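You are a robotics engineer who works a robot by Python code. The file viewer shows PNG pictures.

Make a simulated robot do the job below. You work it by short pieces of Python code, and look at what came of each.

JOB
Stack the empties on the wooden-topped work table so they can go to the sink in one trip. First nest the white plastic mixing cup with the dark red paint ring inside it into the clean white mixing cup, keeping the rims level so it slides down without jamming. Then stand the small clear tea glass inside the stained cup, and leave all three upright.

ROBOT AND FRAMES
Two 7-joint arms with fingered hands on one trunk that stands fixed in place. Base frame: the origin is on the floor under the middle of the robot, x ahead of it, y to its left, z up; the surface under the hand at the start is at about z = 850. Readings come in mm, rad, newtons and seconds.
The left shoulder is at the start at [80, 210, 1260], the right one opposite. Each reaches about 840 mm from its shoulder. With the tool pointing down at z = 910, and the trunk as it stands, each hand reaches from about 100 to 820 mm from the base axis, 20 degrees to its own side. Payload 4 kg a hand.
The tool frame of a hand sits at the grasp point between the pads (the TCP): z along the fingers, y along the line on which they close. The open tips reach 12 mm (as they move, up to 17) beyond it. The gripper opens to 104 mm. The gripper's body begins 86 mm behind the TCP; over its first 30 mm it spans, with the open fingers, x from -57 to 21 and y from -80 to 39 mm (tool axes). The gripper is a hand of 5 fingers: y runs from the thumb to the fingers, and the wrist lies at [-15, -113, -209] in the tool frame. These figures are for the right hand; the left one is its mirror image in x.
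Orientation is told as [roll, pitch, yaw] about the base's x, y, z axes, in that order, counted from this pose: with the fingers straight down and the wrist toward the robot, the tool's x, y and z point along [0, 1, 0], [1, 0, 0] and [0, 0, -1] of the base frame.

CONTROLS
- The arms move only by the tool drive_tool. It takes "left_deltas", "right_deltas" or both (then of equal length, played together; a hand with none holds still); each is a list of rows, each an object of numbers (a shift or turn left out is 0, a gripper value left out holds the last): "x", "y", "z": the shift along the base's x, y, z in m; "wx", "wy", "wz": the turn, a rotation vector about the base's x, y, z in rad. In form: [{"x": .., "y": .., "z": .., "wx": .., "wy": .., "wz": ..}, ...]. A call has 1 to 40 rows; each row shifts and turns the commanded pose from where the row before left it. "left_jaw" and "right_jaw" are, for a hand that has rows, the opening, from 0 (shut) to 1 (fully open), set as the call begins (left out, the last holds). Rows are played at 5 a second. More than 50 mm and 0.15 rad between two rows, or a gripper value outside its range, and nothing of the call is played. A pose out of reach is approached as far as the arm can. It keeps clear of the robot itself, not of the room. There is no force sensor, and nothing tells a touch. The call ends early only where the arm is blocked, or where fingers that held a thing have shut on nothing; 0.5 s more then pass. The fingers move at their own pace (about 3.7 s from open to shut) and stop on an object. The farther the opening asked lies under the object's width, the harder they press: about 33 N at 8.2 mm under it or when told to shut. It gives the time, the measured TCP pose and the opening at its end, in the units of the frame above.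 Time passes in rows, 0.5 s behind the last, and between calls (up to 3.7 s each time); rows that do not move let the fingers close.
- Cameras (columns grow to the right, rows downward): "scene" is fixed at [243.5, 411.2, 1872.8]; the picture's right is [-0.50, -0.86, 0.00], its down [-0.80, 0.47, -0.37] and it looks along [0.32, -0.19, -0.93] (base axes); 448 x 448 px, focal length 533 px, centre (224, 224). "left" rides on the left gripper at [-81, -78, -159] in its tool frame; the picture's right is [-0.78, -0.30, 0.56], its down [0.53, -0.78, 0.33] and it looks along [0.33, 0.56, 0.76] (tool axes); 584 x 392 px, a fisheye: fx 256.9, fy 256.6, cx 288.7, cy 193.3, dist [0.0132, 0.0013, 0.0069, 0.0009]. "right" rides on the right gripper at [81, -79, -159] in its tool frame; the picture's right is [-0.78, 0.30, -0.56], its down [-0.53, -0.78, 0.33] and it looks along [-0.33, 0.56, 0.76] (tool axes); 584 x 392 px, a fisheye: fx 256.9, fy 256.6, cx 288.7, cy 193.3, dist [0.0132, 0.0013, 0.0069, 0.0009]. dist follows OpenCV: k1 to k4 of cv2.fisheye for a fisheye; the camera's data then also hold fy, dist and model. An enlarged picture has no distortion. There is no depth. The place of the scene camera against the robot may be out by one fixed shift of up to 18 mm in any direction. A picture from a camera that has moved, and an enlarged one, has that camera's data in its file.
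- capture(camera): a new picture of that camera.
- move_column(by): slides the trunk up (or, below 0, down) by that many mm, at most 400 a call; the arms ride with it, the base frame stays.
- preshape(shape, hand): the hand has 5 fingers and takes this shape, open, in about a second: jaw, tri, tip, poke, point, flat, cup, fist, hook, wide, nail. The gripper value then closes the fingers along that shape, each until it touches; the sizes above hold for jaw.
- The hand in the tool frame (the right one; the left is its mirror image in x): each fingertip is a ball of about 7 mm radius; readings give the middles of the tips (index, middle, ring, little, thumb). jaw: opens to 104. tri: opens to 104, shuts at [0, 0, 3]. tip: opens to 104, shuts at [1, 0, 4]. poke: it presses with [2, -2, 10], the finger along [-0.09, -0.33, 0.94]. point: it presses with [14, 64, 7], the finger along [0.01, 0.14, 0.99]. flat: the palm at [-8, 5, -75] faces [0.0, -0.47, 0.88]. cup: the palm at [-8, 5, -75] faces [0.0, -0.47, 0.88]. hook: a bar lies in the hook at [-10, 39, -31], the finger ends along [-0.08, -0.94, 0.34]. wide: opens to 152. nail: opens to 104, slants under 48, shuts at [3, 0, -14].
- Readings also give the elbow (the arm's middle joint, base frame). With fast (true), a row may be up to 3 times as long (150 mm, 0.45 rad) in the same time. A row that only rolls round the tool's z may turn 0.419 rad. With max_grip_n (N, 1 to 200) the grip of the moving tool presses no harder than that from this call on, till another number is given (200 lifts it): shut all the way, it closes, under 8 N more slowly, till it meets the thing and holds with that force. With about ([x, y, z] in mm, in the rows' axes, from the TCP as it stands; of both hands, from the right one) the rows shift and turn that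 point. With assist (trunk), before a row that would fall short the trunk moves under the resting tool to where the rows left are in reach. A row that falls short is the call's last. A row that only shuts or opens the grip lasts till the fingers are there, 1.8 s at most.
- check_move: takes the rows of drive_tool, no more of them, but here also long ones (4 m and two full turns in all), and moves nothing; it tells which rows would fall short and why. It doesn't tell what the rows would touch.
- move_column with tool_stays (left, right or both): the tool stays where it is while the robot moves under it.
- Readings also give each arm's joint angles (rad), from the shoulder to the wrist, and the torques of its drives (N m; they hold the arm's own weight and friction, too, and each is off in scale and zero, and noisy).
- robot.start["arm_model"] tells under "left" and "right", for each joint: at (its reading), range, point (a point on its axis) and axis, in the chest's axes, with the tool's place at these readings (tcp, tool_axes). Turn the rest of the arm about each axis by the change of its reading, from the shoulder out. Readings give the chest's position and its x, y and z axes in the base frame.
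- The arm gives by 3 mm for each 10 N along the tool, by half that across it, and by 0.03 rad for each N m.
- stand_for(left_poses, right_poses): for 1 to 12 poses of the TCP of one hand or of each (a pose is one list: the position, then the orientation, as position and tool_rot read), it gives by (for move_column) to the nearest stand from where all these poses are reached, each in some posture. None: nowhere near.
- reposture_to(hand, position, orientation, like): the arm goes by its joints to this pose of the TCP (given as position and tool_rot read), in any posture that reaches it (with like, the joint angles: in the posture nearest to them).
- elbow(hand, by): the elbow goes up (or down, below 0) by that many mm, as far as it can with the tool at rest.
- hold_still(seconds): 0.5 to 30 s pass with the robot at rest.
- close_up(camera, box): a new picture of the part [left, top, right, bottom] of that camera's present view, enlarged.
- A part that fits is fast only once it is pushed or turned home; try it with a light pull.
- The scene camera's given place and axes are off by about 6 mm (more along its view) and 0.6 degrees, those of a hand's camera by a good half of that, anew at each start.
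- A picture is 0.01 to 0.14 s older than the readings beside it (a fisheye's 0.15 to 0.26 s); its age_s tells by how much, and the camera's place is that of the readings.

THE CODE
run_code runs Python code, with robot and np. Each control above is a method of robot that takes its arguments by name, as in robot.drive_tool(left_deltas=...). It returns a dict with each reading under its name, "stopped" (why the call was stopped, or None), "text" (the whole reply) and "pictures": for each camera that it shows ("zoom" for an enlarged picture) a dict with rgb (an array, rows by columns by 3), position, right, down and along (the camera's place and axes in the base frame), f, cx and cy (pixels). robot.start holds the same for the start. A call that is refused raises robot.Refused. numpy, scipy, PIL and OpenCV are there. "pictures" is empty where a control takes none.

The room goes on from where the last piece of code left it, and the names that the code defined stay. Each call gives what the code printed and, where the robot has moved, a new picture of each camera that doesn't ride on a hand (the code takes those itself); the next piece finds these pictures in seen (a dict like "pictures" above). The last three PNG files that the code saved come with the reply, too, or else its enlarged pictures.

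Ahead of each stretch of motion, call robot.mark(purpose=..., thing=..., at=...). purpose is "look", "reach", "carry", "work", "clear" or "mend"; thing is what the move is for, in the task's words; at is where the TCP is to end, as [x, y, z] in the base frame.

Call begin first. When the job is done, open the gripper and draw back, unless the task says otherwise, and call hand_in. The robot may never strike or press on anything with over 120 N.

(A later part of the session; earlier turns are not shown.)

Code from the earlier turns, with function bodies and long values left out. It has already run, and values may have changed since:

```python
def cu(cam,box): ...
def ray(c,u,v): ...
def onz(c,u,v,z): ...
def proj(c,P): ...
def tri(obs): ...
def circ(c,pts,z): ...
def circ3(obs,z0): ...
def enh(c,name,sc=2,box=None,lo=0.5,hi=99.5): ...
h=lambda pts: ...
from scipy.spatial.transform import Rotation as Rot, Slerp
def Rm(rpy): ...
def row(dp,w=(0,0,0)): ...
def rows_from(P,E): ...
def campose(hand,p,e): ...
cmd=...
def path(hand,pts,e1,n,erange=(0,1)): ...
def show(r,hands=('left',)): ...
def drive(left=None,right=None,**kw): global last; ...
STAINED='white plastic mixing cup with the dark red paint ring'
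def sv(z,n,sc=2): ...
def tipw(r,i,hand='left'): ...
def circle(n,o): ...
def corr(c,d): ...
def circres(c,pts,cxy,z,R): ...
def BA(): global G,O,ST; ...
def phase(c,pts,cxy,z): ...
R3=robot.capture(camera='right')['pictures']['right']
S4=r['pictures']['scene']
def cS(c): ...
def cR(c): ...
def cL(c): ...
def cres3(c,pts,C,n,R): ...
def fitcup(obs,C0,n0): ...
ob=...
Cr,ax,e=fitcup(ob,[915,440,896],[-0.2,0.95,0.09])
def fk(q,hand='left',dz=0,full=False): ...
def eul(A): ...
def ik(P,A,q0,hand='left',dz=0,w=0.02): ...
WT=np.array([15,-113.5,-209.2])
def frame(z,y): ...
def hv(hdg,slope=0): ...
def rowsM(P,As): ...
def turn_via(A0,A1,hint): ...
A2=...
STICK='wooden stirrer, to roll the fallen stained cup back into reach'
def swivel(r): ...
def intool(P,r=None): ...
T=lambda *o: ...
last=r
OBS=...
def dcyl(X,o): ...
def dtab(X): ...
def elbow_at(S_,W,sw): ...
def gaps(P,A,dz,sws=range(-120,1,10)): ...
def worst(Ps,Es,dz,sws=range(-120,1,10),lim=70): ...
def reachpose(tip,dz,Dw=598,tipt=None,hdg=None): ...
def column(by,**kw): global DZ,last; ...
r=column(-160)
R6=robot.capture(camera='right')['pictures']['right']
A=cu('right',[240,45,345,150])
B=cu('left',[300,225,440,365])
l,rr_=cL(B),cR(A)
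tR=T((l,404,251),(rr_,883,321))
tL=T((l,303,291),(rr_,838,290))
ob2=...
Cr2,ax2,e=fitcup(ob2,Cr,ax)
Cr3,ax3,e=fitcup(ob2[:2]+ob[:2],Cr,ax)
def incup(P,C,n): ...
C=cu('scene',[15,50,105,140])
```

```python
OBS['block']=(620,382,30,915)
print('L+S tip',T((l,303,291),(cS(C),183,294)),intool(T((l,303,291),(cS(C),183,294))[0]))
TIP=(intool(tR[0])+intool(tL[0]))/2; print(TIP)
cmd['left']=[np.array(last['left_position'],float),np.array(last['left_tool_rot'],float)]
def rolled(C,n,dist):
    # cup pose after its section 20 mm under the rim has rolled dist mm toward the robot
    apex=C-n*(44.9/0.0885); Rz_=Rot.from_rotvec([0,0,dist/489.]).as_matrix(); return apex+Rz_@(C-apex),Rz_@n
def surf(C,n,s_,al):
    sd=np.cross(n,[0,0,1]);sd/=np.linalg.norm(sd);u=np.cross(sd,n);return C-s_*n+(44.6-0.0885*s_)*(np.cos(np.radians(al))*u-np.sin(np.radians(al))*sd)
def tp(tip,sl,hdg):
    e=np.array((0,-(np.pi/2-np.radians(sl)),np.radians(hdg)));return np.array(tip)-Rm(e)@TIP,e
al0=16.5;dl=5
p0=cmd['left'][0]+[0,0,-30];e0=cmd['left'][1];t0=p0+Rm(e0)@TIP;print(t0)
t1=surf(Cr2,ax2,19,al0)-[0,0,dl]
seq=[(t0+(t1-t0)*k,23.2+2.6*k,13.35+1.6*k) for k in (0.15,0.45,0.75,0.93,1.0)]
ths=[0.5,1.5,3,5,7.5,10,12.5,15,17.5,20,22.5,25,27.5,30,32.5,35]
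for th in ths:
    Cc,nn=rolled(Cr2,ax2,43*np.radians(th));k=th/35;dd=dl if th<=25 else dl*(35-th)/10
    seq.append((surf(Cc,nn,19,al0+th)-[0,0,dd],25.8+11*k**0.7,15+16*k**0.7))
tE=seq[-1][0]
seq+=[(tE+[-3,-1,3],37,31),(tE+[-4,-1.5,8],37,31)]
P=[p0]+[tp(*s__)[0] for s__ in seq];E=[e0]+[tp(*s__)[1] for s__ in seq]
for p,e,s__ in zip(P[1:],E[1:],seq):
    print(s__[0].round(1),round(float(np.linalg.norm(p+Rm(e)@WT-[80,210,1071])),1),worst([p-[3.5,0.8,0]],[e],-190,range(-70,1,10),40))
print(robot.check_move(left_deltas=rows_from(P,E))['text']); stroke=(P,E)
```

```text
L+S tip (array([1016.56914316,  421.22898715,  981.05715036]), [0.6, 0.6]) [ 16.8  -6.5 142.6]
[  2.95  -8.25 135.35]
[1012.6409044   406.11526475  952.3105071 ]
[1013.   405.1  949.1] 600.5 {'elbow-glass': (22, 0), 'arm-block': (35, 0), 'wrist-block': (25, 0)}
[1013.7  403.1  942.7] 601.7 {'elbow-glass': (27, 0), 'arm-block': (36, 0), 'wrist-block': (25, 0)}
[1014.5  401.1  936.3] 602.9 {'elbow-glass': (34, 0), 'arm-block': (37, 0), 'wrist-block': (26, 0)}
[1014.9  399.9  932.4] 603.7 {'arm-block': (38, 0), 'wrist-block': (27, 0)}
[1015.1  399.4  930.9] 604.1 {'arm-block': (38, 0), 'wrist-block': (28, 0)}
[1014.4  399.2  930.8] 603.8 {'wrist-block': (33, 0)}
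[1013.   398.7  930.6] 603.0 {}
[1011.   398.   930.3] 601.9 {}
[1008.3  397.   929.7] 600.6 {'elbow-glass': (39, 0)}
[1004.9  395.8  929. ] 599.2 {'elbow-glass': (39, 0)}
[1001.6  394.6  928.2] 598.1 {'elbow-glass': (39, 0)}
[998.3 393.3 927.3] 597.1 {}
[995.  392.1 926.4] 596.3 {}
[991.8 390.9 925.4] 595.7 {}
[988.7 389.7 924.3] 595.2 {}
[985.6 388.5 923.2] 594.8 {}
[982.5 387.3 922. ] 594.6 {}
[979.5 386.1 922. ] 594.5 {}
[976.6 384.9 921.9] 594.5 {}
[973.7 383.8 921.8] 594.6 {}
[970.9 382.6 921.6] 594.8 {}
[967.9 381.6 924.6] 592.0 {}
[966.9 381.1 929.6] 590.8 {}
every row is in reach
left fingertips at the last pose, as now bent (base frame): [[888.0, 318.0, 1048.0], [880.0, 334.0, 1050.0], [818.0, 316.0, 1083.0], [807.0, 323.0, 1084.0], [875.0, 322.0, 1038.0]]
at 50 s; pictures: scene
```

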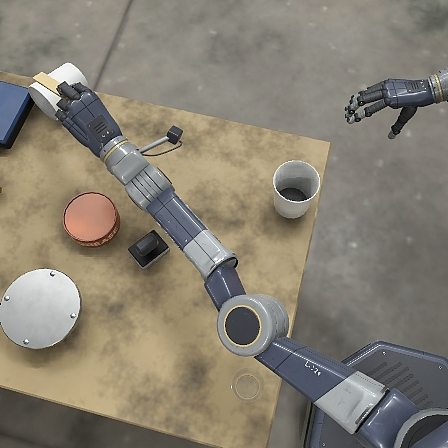

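```python
robot.mark(purpose='mend',thing=STAINED,at=stroke[0][5].round().tolist())
r=column(-30)
P,E=stroke;P=[np.array(r['left_position'])]+P[1:];E=[np.array(r['left_tool_rot'])]+E[1:];stroke=(P,E)
B0=B
r=drive((P[:6],E[:6]));print(swivel(r))
A=cu('right',[280,55,350,125]); B=cu('left',[300,225,440,365]); C=cu('scene',[15,50,105,140]); sv(A,'a',1.5); sv(B,'b',2); sv(C,'c')
```

```text
t 50.8 stopped None
  left position [894.9, 374.6, 1011.0]
  left tool_rot [-0.003, -1.166, 0.233]
  left gripper_width 0.3
  left fingertips [[-9.4, 5.4, 4.0], [9.2, 8.5, 4.1], [25.2, -3.7, -65.6], [37.2, -6.4, -70.8], [1.0, -8.2, 3.3]]
  left joint angles [0.269, 1.412, -1.112, 0.126, -1.826, -0.353, 2.918]
  left joint torques [-0.78, 16.59, -0.58, 3.42, -0.27, -1.26, 0.02]
  left elbow [359.8, 306.8, 1011.2]
  chest [3.8, -0.1, 1069.6]
t 52.7 stopped None
  left position [901.2, 364.4, 997.8]
  left tool_rot [0.007, -1.114, 0.254]
  left gripper_width 0.5
  left fingertips [[-9.4, 5.4, 4.0], [6.7, 8.5, 3.2], [25.2, -3.7, -65.6], [37.2, -6.4, -70.8], [-0.6, -8.7, 3.5]]
  left joint angles [0.209, 1.422, -1.054, 0.065, -1.765, -0.326, 2.803]
  left joint torques [-0.02, 17.16, -0.76, 4.05, -0.25, -1.07, -0.06]
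  left elbow [365.9, 284.1, 1015.8]
  chest [4.2, -0.2, 1069.6]
(603, 25, -32)
at 53 s; pictures: scene, a.png, b.png, c.png
```

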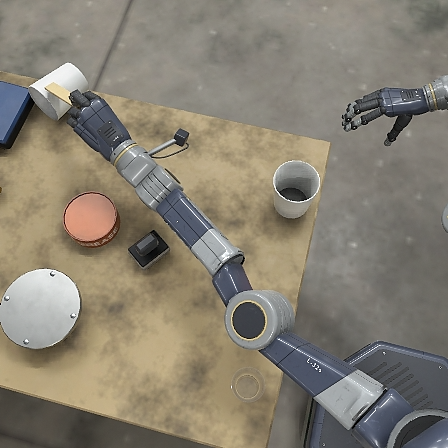

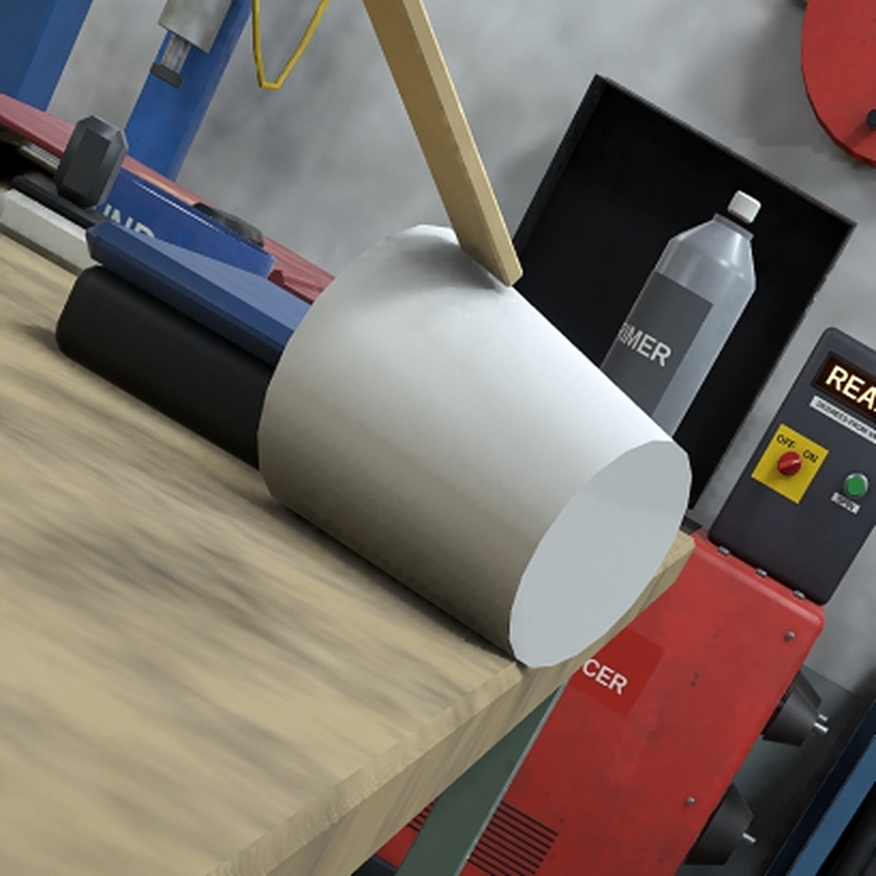

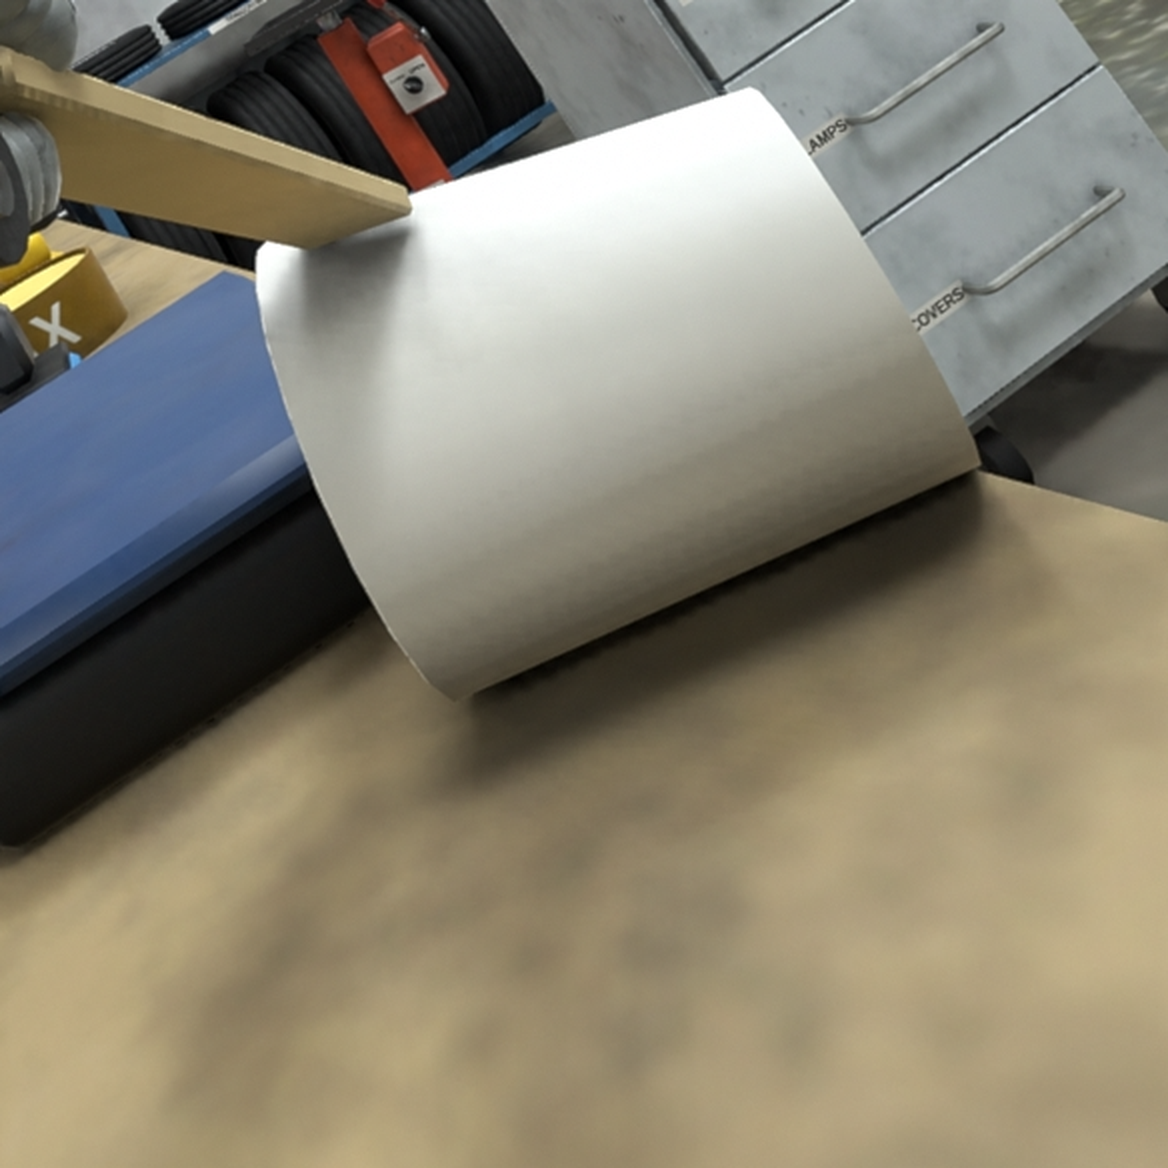

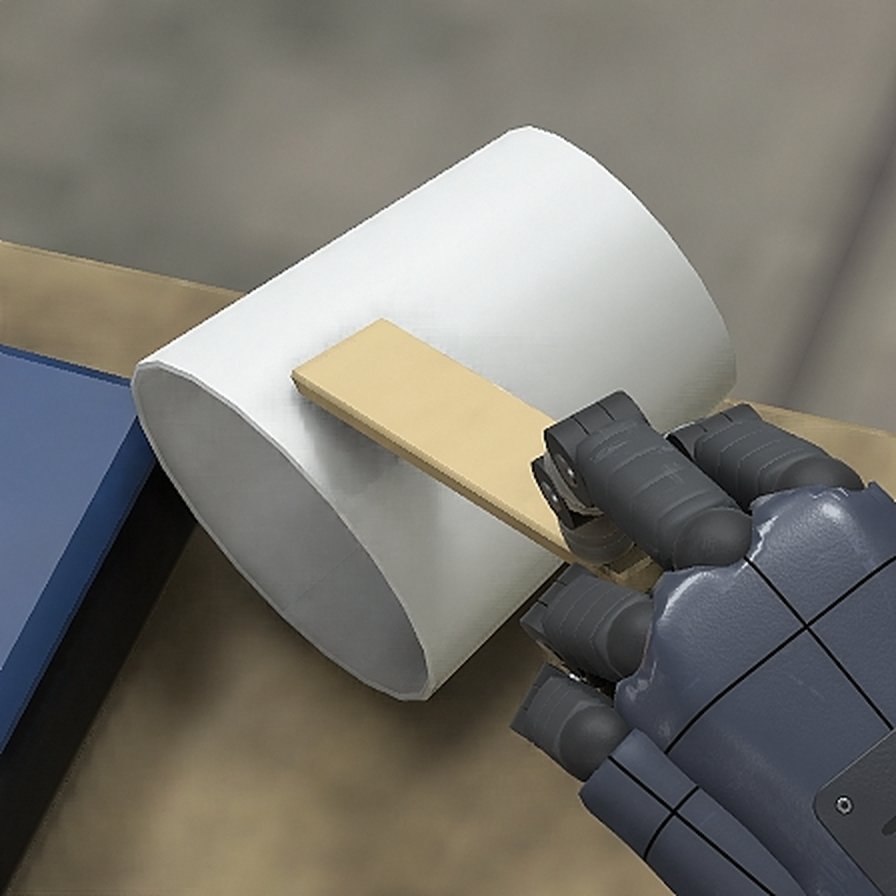

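```python
t_=T((cL(B),308,249),(cS(C),298,393));print(t_,intool(t_[0]),incup(t_[0],Cr3,ax3))
robot.mark(purpose='mend',thing=STAINED,at=P[13].round().tolist())
r=drive((P[5:14],E[5:14]));print(swivel(r))
A=cu('right',[275,55,345,125]); B=cu('left',[300,225,440,365]); C=cu('scene',[15,50,105,140]); sv(A,'a',1.5); sv(B,'b',2); sv(C,'c')
```

```text
(array([1021.44697235,  409.67556646,  935.34962888]), [1.4, 1.4]) [ 12.6   0.3 142.3] {'s': 12.3, 'side': -7.1, 'up': 42.1, 'gap': -0.8, 'al': 10}
t 54.8 stopped None
  left position [893.8, 341.5, 1005.3]
  left tool_rot [0.005, -1.007, 0.415]
  left gripper_width 0.0
  left fingertips [[-10.7, 5.1, 4.4], [6.7, 8.5, 3.2], [25.2, -3.7, -65.6], [37.2, -6.4, -70.8], [-0.2, -9.3, 2.6]]
  left joint angles [0.143, 1.391, -0.539, 0.234, -1.21, -0.4, 1.716]
  left joint torques [-0.22, 17.25, -0.77, 5.65, -0.81, -0.13, -0.03]
  left elbow [367.3, 263.2, 998.0]
  chest [4.2, -0.5, 1069.6]
(595, 56, -58)
at 55 s; pictures: scene, a.png, b.png, c.png
```

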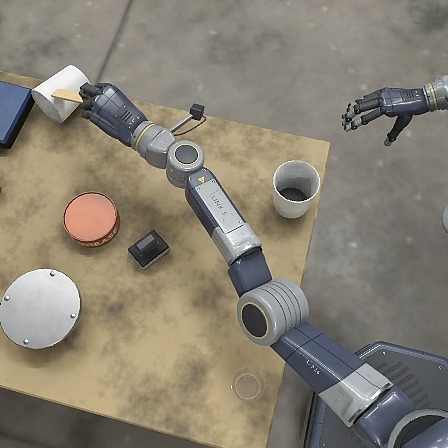

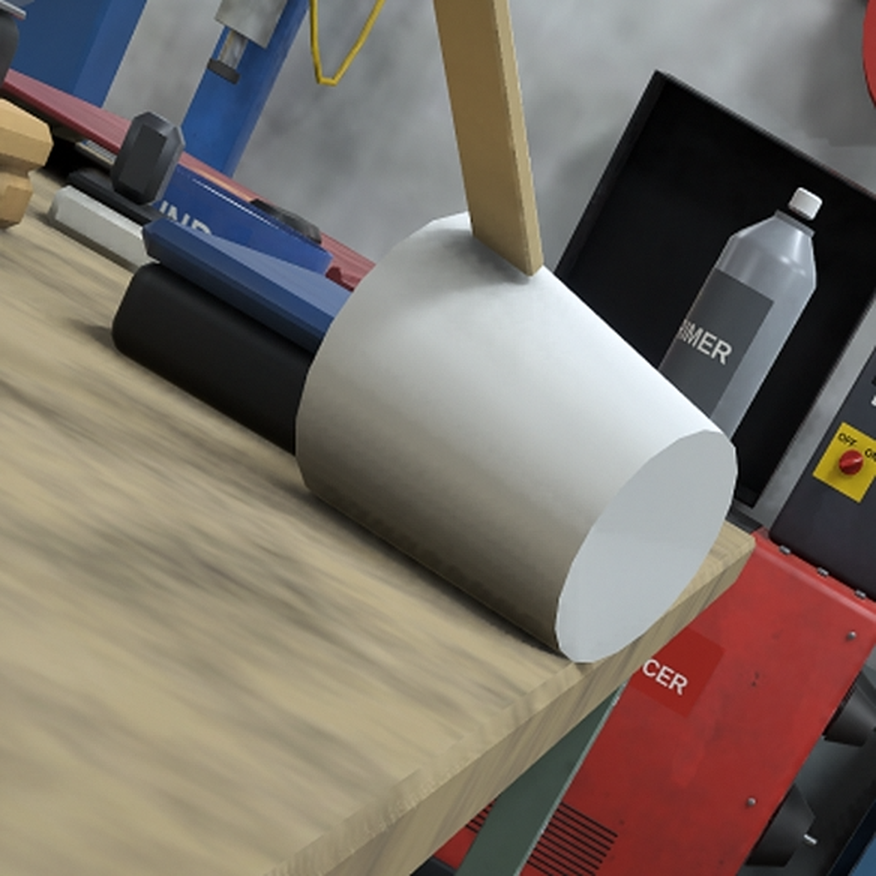

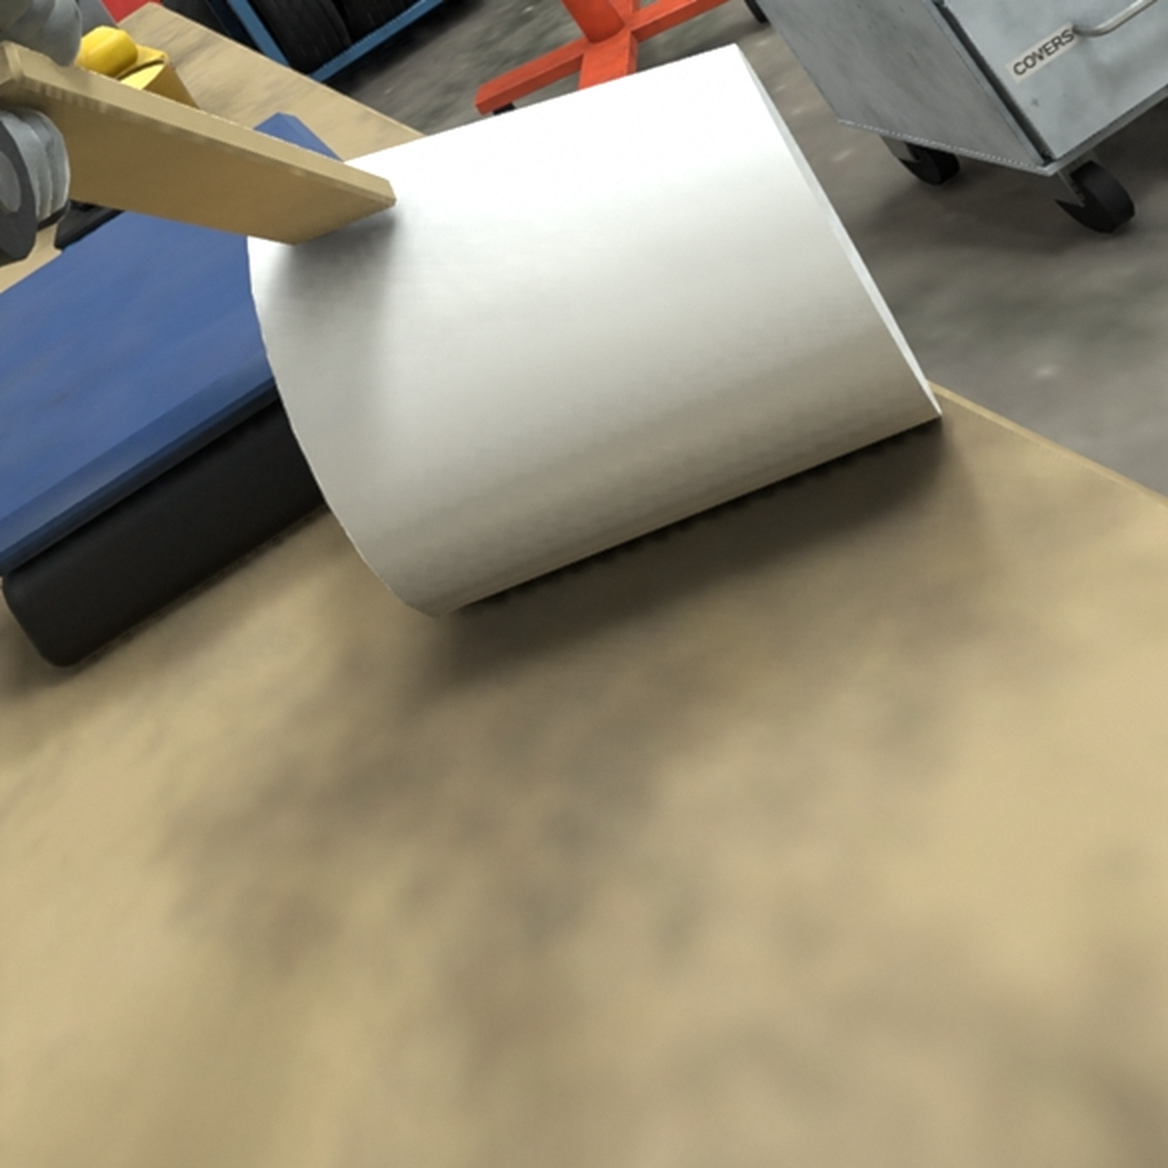

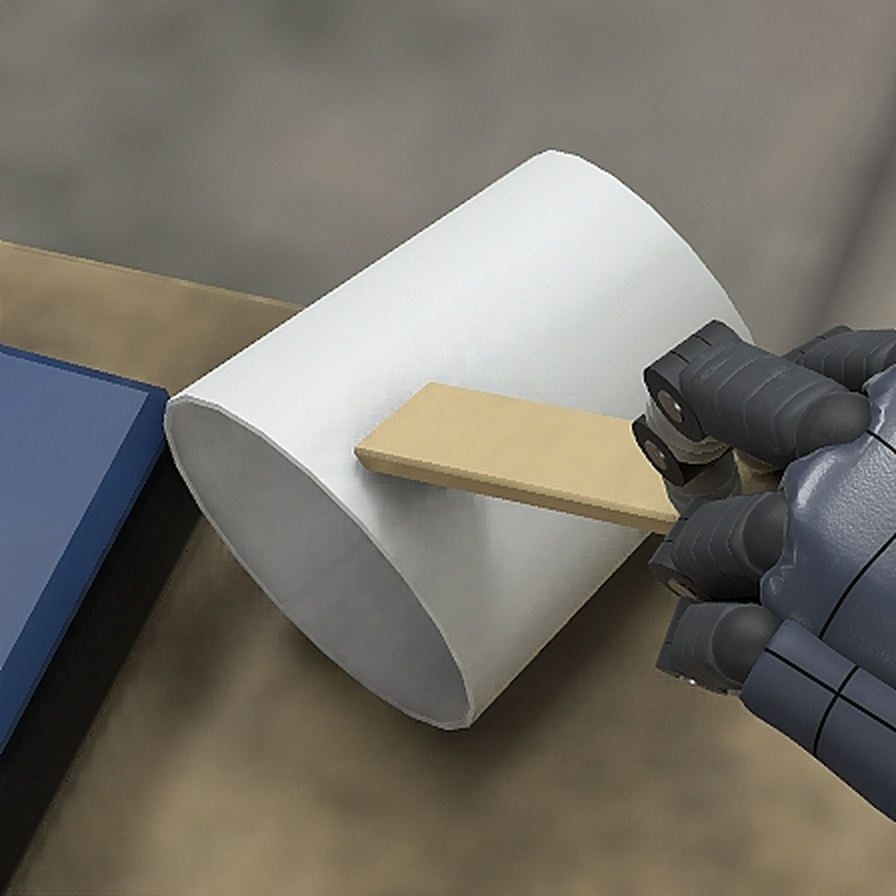

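```python
Gp=cu('left',[265,200,375,310]); sv(Gp,'a',1.5); Gr=cu('right',[280,10,330,60]); sv(Gr,'b',1.5)
obS=[(cS(C),'rim',h([(168,400),(164,418),(173,456),(198,510),(237,566),(282,616),(333,665),(383,703),(425,724),(455,730),(472,722),(469,690),(448,637),(412,578),(370,523),(320,472),(268,431),(222,406),(190,396)])),(cS(C),'base',h([(552,150),(577,156),(615,178),(660,217),(703,266),(735,312)])),
(cL(B),'rim',h([(248,245),(253,295),(268,360),(291,425),(319,488),(352,545),(384,585),(412,608),(436,616)])),(cL(B),'base',h([(737,44),(765,88),(800,152),(840,226),(880,297),(915,358),(941,408)]))]
Cr4,ax4,e=fitcup(obS,*rolled(Cr3,ax3,12));print(Cr4.round(1),ax4.round(3),e)
t_=T((cL(B),295,244),(cS(C),365,469));print(t_,intool(t_[0]),incup(t_[0],Cr4,ax4))
t2_=T((cL(B),388,180),(cS(C),428,382));print(t2_,intool(t2_[0]),incup(t2_[0],Cr4,ax4))
```

```text
[1011.7  424.1  893.9] [-0.372  0.924  0.084] 0.5619854829910925
(array([998.99770206, 405.41391538, 932.65172658]), [1.3, 1.3]) [ 15.4   3.8 142.1] {'s': 9.3, 'side': -18.8, 'up': 39.7, 'gap': 0.1, 'al': 25}
(array([1010.11829786,  385.30917613,  935.0128483 ]), [1.1, 1.1]) [ -7.5   6.9 142.4] {'s': 31.8, 'side': -16.0, 'up': 44.0, 'gap': 5.0, 'al': 20}
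at 55 s; pictures: a.png, b.png
```

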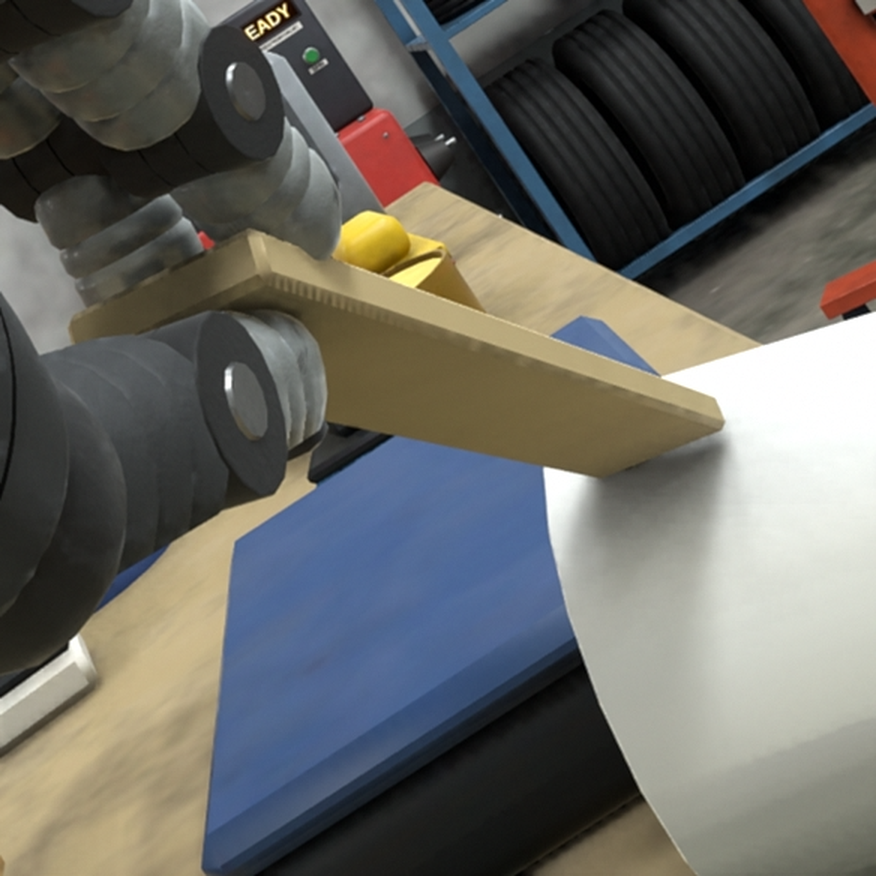

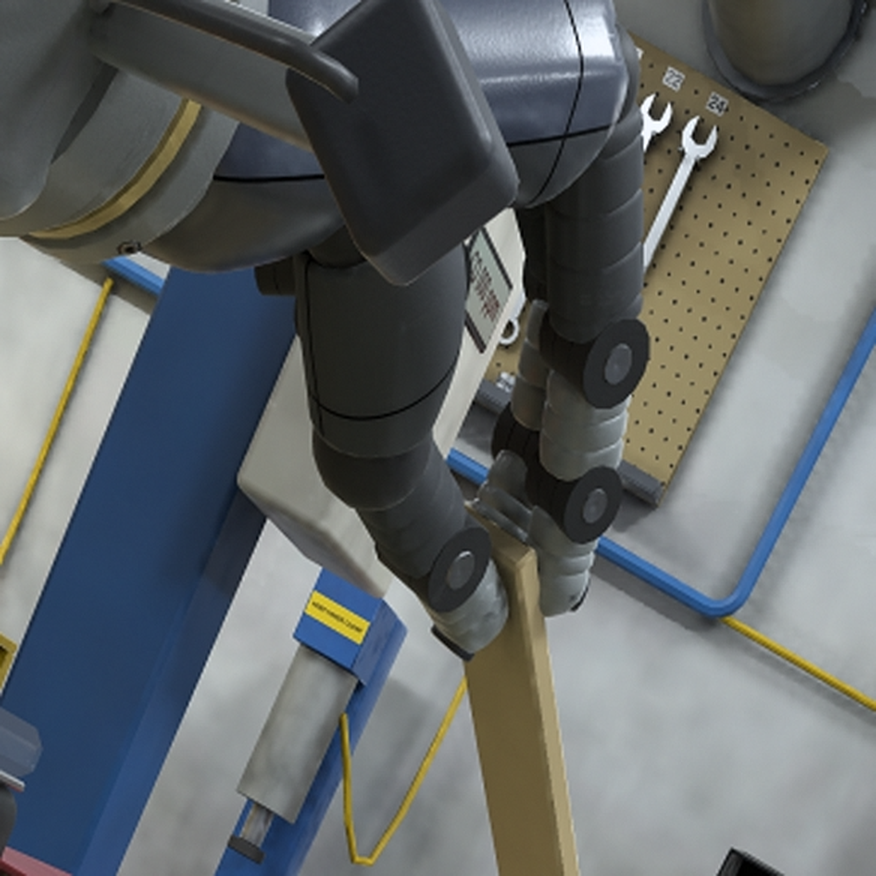

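```python
def tpp(tip,tt,sl,hdg):
    e=np.array((0,-(np.pi/2-np.radians(sl)),np.radians(hdg)));return np.array(tip)-Rm(e)@np.array(tt),e
p0,e0=cmd['left'];sl0=90+np.degrees(e0[1]);h0=np.degrees(e0[2])
tt0=Rm(e0).T@(surf(Cr4,ax4,9.3,25.3)-p0);print(tt0,sl0,h0)
P=[p0];E=[e0]
for th in (0.7,2.2,4.5,7,9.5,12,14.5,17,19,20.5,21.3,21.5):
    k=th/21.5;Cc,nn=rolled(Cr4,ax4,43*np.radians(th))
    p,e=tpp(surf(Cc,nn,9.3,25.3+th),tt0+[0,-7*k**1.5,0],sl0+4*k,h0+5*k);P.append(p);E.append(e)
yv=Rm(E[-1])[:,1];pl=P[-1]
for d_ in (1.5,3.5,6,9): P.append(pl+yv*d_-hv(25)*max(d_-2,0)*0.8);E.append(E[-1])
print(worst([p-[3.5,.8,0] for p in P],E,-190,range(-80,1,10),50))
t=robot.check_move(left_deltas=rows_from(P,E))['text']; print(t)
robot.mark(purpose='mend',thing=STAINED,at=P[-1].round().tolist())
r=drive((P,E));print(swivel(r))
A=cu('right',[275,55,345,125]); B=cu('left',[300,195,460,355]); C=cu('scene',[15,50,115,150]); sv(A,'a',1.5); sv(B,'b',2); sv(C,'c')
```

```text
[ 13.46924962   1.72694059 139.81973848] 31.878675157623128 23.841709320179106
{'elbow-glass': (37, 4)}
every row is in reach
left fingertips at the last pose, as now bent (base frame): [[891.0, 322.0, 1019.0], [883.0, 337.0, 1021.0], [819.0, 322.0, 1053.0], [809.0, 330.0, 1054.0], [878.0, 325.0, 1008.0]]
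t 58.8 stopped None
  left position [879.1, 326.5, 1017.2]
  left tool_rot [-0.002, -0.943, 0.501]
  left gripper_width 0.0
  left fingertips [[-10.7, 5.1, 4.4], [6.7, 8.5, 3.2], [25.2, -3.7, -65.6], [37.2, -6.4, -70.8], [-0.2, -9.3, 2.6]]
  left joint angles [0.099, 1.365, -0.394, 0.374, -0.99, -0.555, 1.337]
  left joint torques [0.06, 16.35, -0.43, 6.82, -0.87, 0.3, -0.05]
  left elbow [370.8, 248.0, 992.5]
  chest [4.2, -0.4, 1069.6]
(585, 73, -66)
at 59 s; pictures: scene, a.png, b.png, c.png
```

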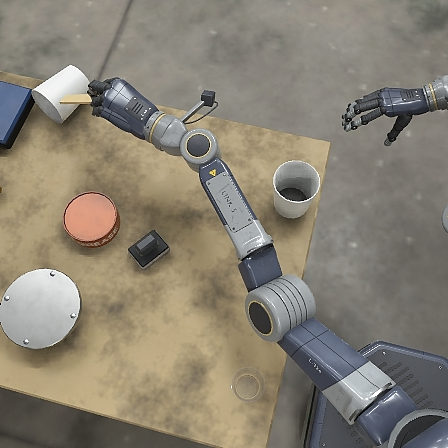

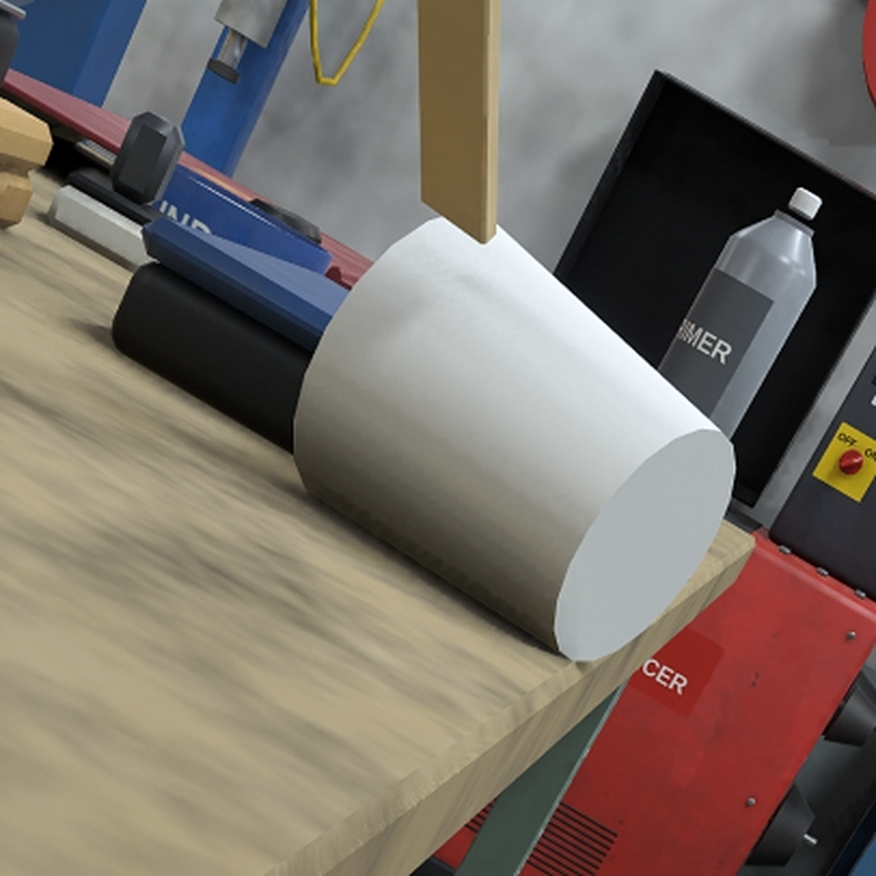

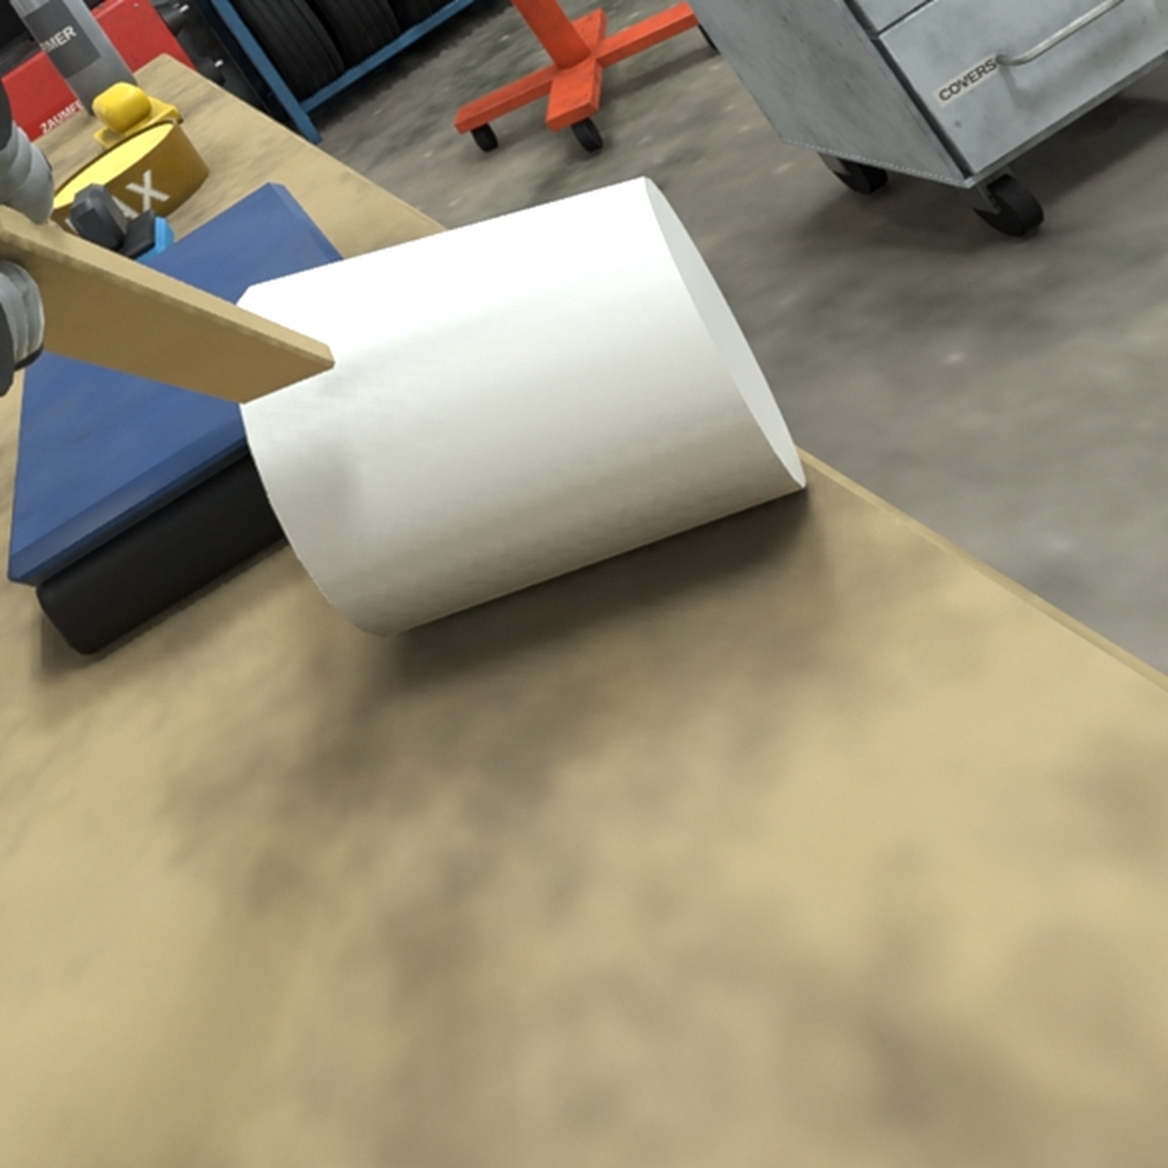

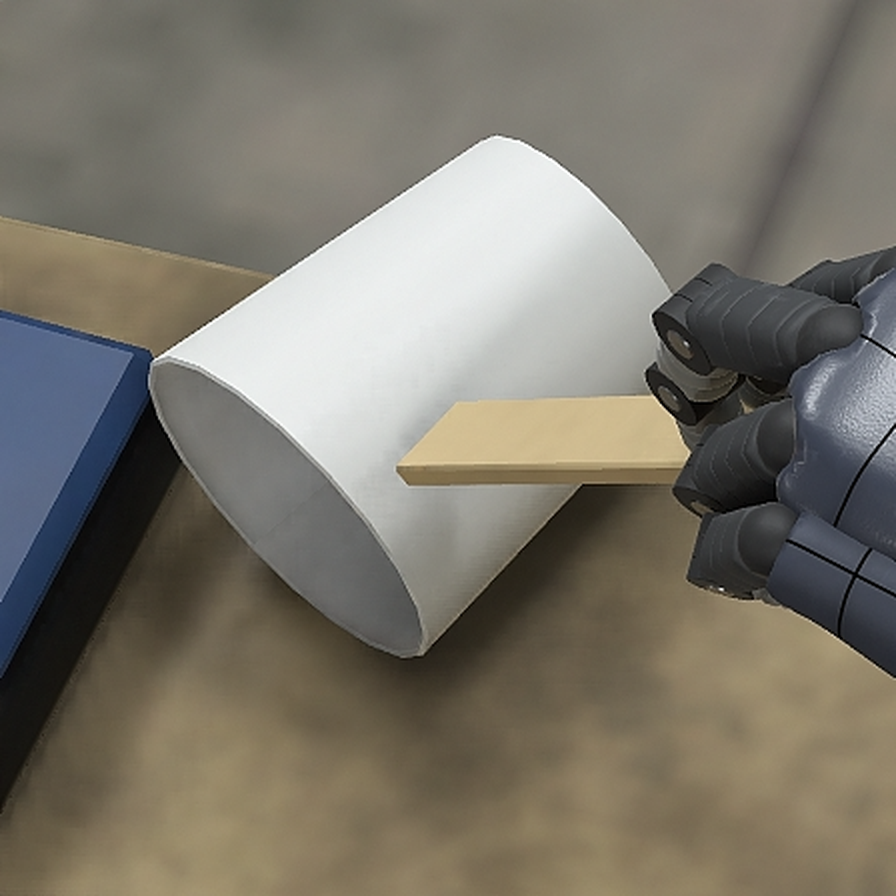

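```python
A=cu('right',[275,55,345,125]); B=cu('left',[300,195,460,355]); C=cu('scene',[15,50,115,150]); sv(A,'a',1.5); sv(B,'b',2); sv(C,'c')
```

```text
at 59 s; pictures: a.png, b.png, c.png
```

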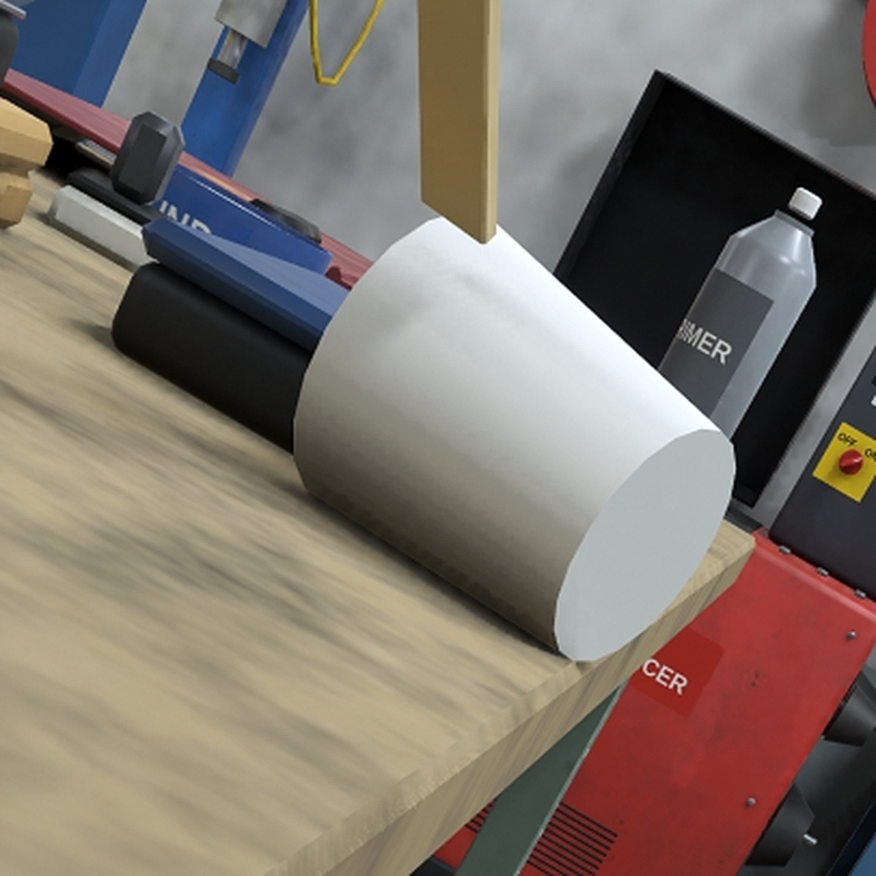

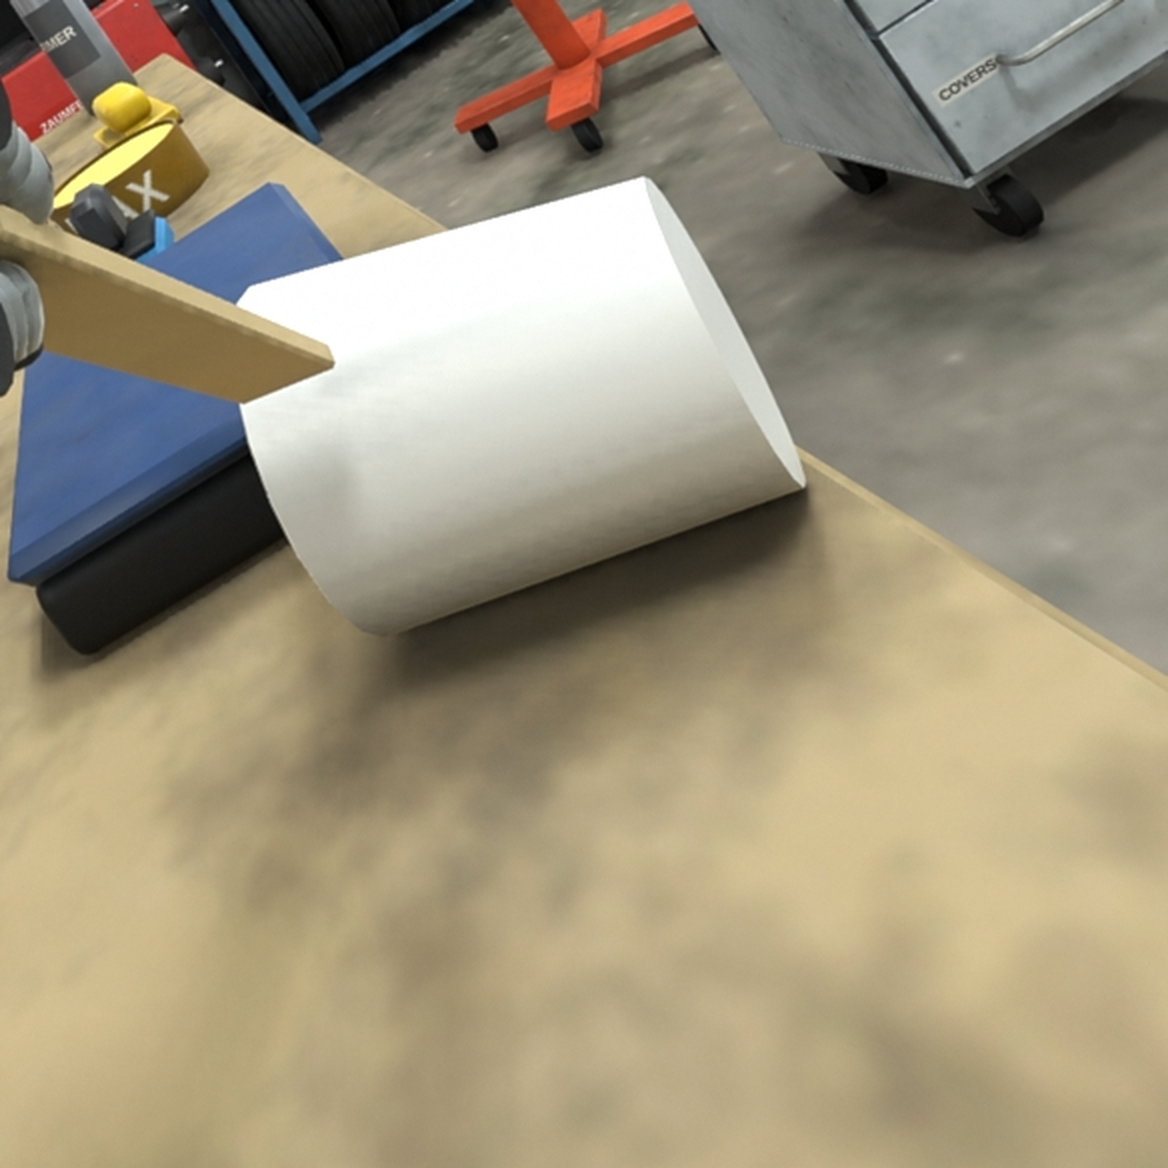

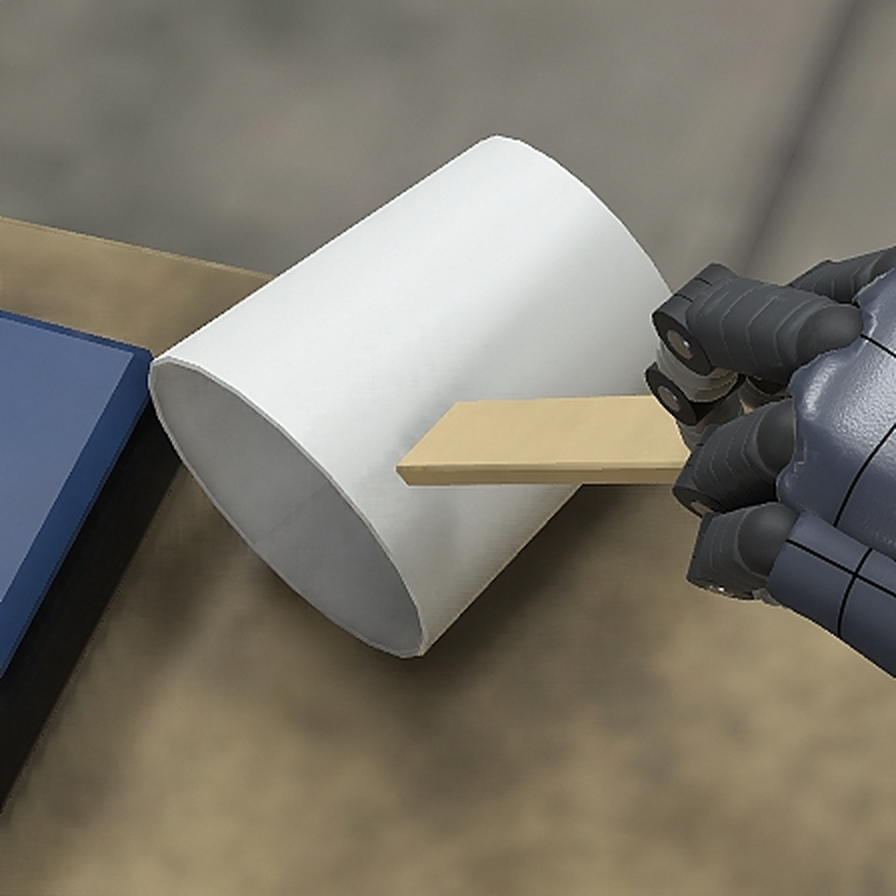

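```python
t_=T((cL(B),245,403),(cS(C),408,485));print(t_,intool(t_[0]))
t2_=T((cL(B),327,346),(cS(C),456,402));print(t2_,intool(t2_[0]))
obS=[(cS(C),'rim',h([(154,358),(149,378),(158,414),(183,463),(215,510),(255,556),(302,600),(346,633),(385,653),(412,658),(425,649),(421,618),(402,572),(370,520),(332,470),(288,425),(240,387),(198,364),(172,356)])),(cS(C),'base',h([(497,135),(520,141),(555,161),(595,197),(633,240),(662,282)])),
(cL(B),'rim',h([(240,408),(252,455),(270,502),(295,551),(322,592),(347,621),(370,633),(388,635)])),(cL(B),'base',h([(645,177),(662,192),(688,228),(720,285),(752,348),(780,408),(800,457),(806,487),(790,478),(760,432),(722,365),(685,290),(655,218)]))]
Cr5,ax5,e=fitcup(obS,Cr4,ax4);print(Cr5.round(1),ax5.round(3),e,np.linalg.norm(Cr5-Cr3))
TT=intool(t_[0])
for al in (0,-4,-8,-12):
    tip=surf(Cr5,ax5,12,al)
    print(al,min((round(float(np.linalg.norm(tpp(tip,TT+[0,7,0],sl,hg)[0]+Rm(tpp(tip,TT,sl,hg)[1])@WT-[80,210,1070])),1),sl,hg) for sl in np.arange(23,30,.5) for hg in (15,16,17)))
```

```text
(array([973.67347483, 397.09693225, 930.52683068]), [0.0, 0.0]) [ 16.8  -1.5 145.5]
(array([986.86111251, 378.31045457, 932.89040236]), [0.3, 0.3]) [ -6.    1.9 146.2]
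[1012.   423.9  892.2] [-0.36   0.929  0.086] 0.4844456770127688 11.26106551606645
0 (594.9, np.float64(26.5), 15)
-4 (597.9, np.float64(26.0), 15)
-8 (600.9, np.float64(26.0), 15)
-12 (603.9, np.float64(26.0), 15)
at 59 s; pictures: none, as the robot has not moved
```

```python
def ease(n): return (1-np.cos(np.pi*np.arange(1,n+1)/n))/2
p0,e0=cmd['left'];sl0=90+np.degrees(e0[1]);h0=np.degrees(e0[2]);TT=np.array([16,-1.5,144.])
t0=p0+Rm(e0)@TT;tc=surf(Cr5,ax5,14,-7);P=[p0];E=[e0]
ctrl=np.array([t0,t0+[4,0,24],tc+[-6,-2,22],tc])
for k in ease(10):
    tip=(1-k)**3*ctrl[0]+3*(1-k)**2*k*ctrl[1]+3*(1-k)*k*k*ctrl[2]+k**3*ctrl[3]
    p,e=tpp(tip,TT+[0,7*max(0,(k-.8)/.2),0],sl0+(26-sl0)*k**1.5,h0+(16-h0)*k**1.5);P.append(p);E.append(e)
for k in ease(14):
    th=37*k;Cc,nn=rolled(Cr5,ax5,43*np.radians(th))
    p,e=tpp(surf(Cc,nn,14,-7+th),TT+[0,7+k,0],26+9*k**.8,16+12*k**.8);P.append(p);E.append(e)
yv=Rm(E[-1])[:,1];pl=P[-1]
for d_ in (2,7,13,16): P.append(pl+np.array([0,0,d_]));E.append(E[-1])
print([round(float(np.linalg.norm(p+Rm(e)@WT-[80,210,1070]))) for p,e in zip(P,E)])
w=worst([p-[3.5,.8,0] for p in P],E,-191,range(-80,1,10),50);print(w)
t=robot.check_move(left_deltas=rows_from(P,E))['text']; print(t)
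if t.startswith('every') and min([v[0] for v in w.values()]+[99])>15:
    robot.mark(purpose='mend',thing=STAINED,at=P[-1].round().tolist())
    r=drive((P,E));print(swivel(r))
    A=cu('right',[270,50,345,125]); B=cu('left',[300,195,460,355]); C=cu('scene',[20,55,120,155]); sv(A,'a',1.5); sv(B,'b',2); sv(C,'c')
```

```text
[588, 588, 588, 589, 591, 595, 598, 601, 602, 602, 603, 602, 601, 599, 596, 593, 590, 587, 585, 582, 581, 580, 579, 579, 578, 578, 578, 578, 578]
{'elbow-glass': (19, 18), 'elbow-table': (49, 24), 'arm-glass': (36, 17), 'arm-block': (41, 10), 'wrist-block': (31, 10), 'hand-block': (47, 10)}
every row is in reach
left fingertips at the last pose, as now bent (base frame): [[882.0, 309.0, 1024.0], [874.0, 325.0, 1027.0], [810.0, 311.0, 1057.0], [800.0, 319.0, 1058.0], [869.0, 313.0, 1013.0]]
t 64.7 stopped None
  left position [870.6, 315.0, 1020.6]
  left tool_rot [-0.003, -0.953, 0.489]
  left gripper_width 1.2
  left fingertips [[-9.4, 7.3, 3.7], [6.7, 8.5, 3.2], [25.2, -3.7, -65.6], [37.2, -6.4, -70.8], [-1.2, -8.0, 2.3]]
  left joint angles [0.096, 1.302, -0.337, 0.501, -0.974, -0.576, 1.241]
  left joint torques [-0.16, 16.62, -0.16, 7.04, -0.79, 0.33, -0.03]
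  left elbow [362.7, 246.0, 973.8]
  chest [4.1, -0.5, 1069.7]
(575, 92, -69)
at 65 s; pictures: scene, a.png, b.png, c.png
```

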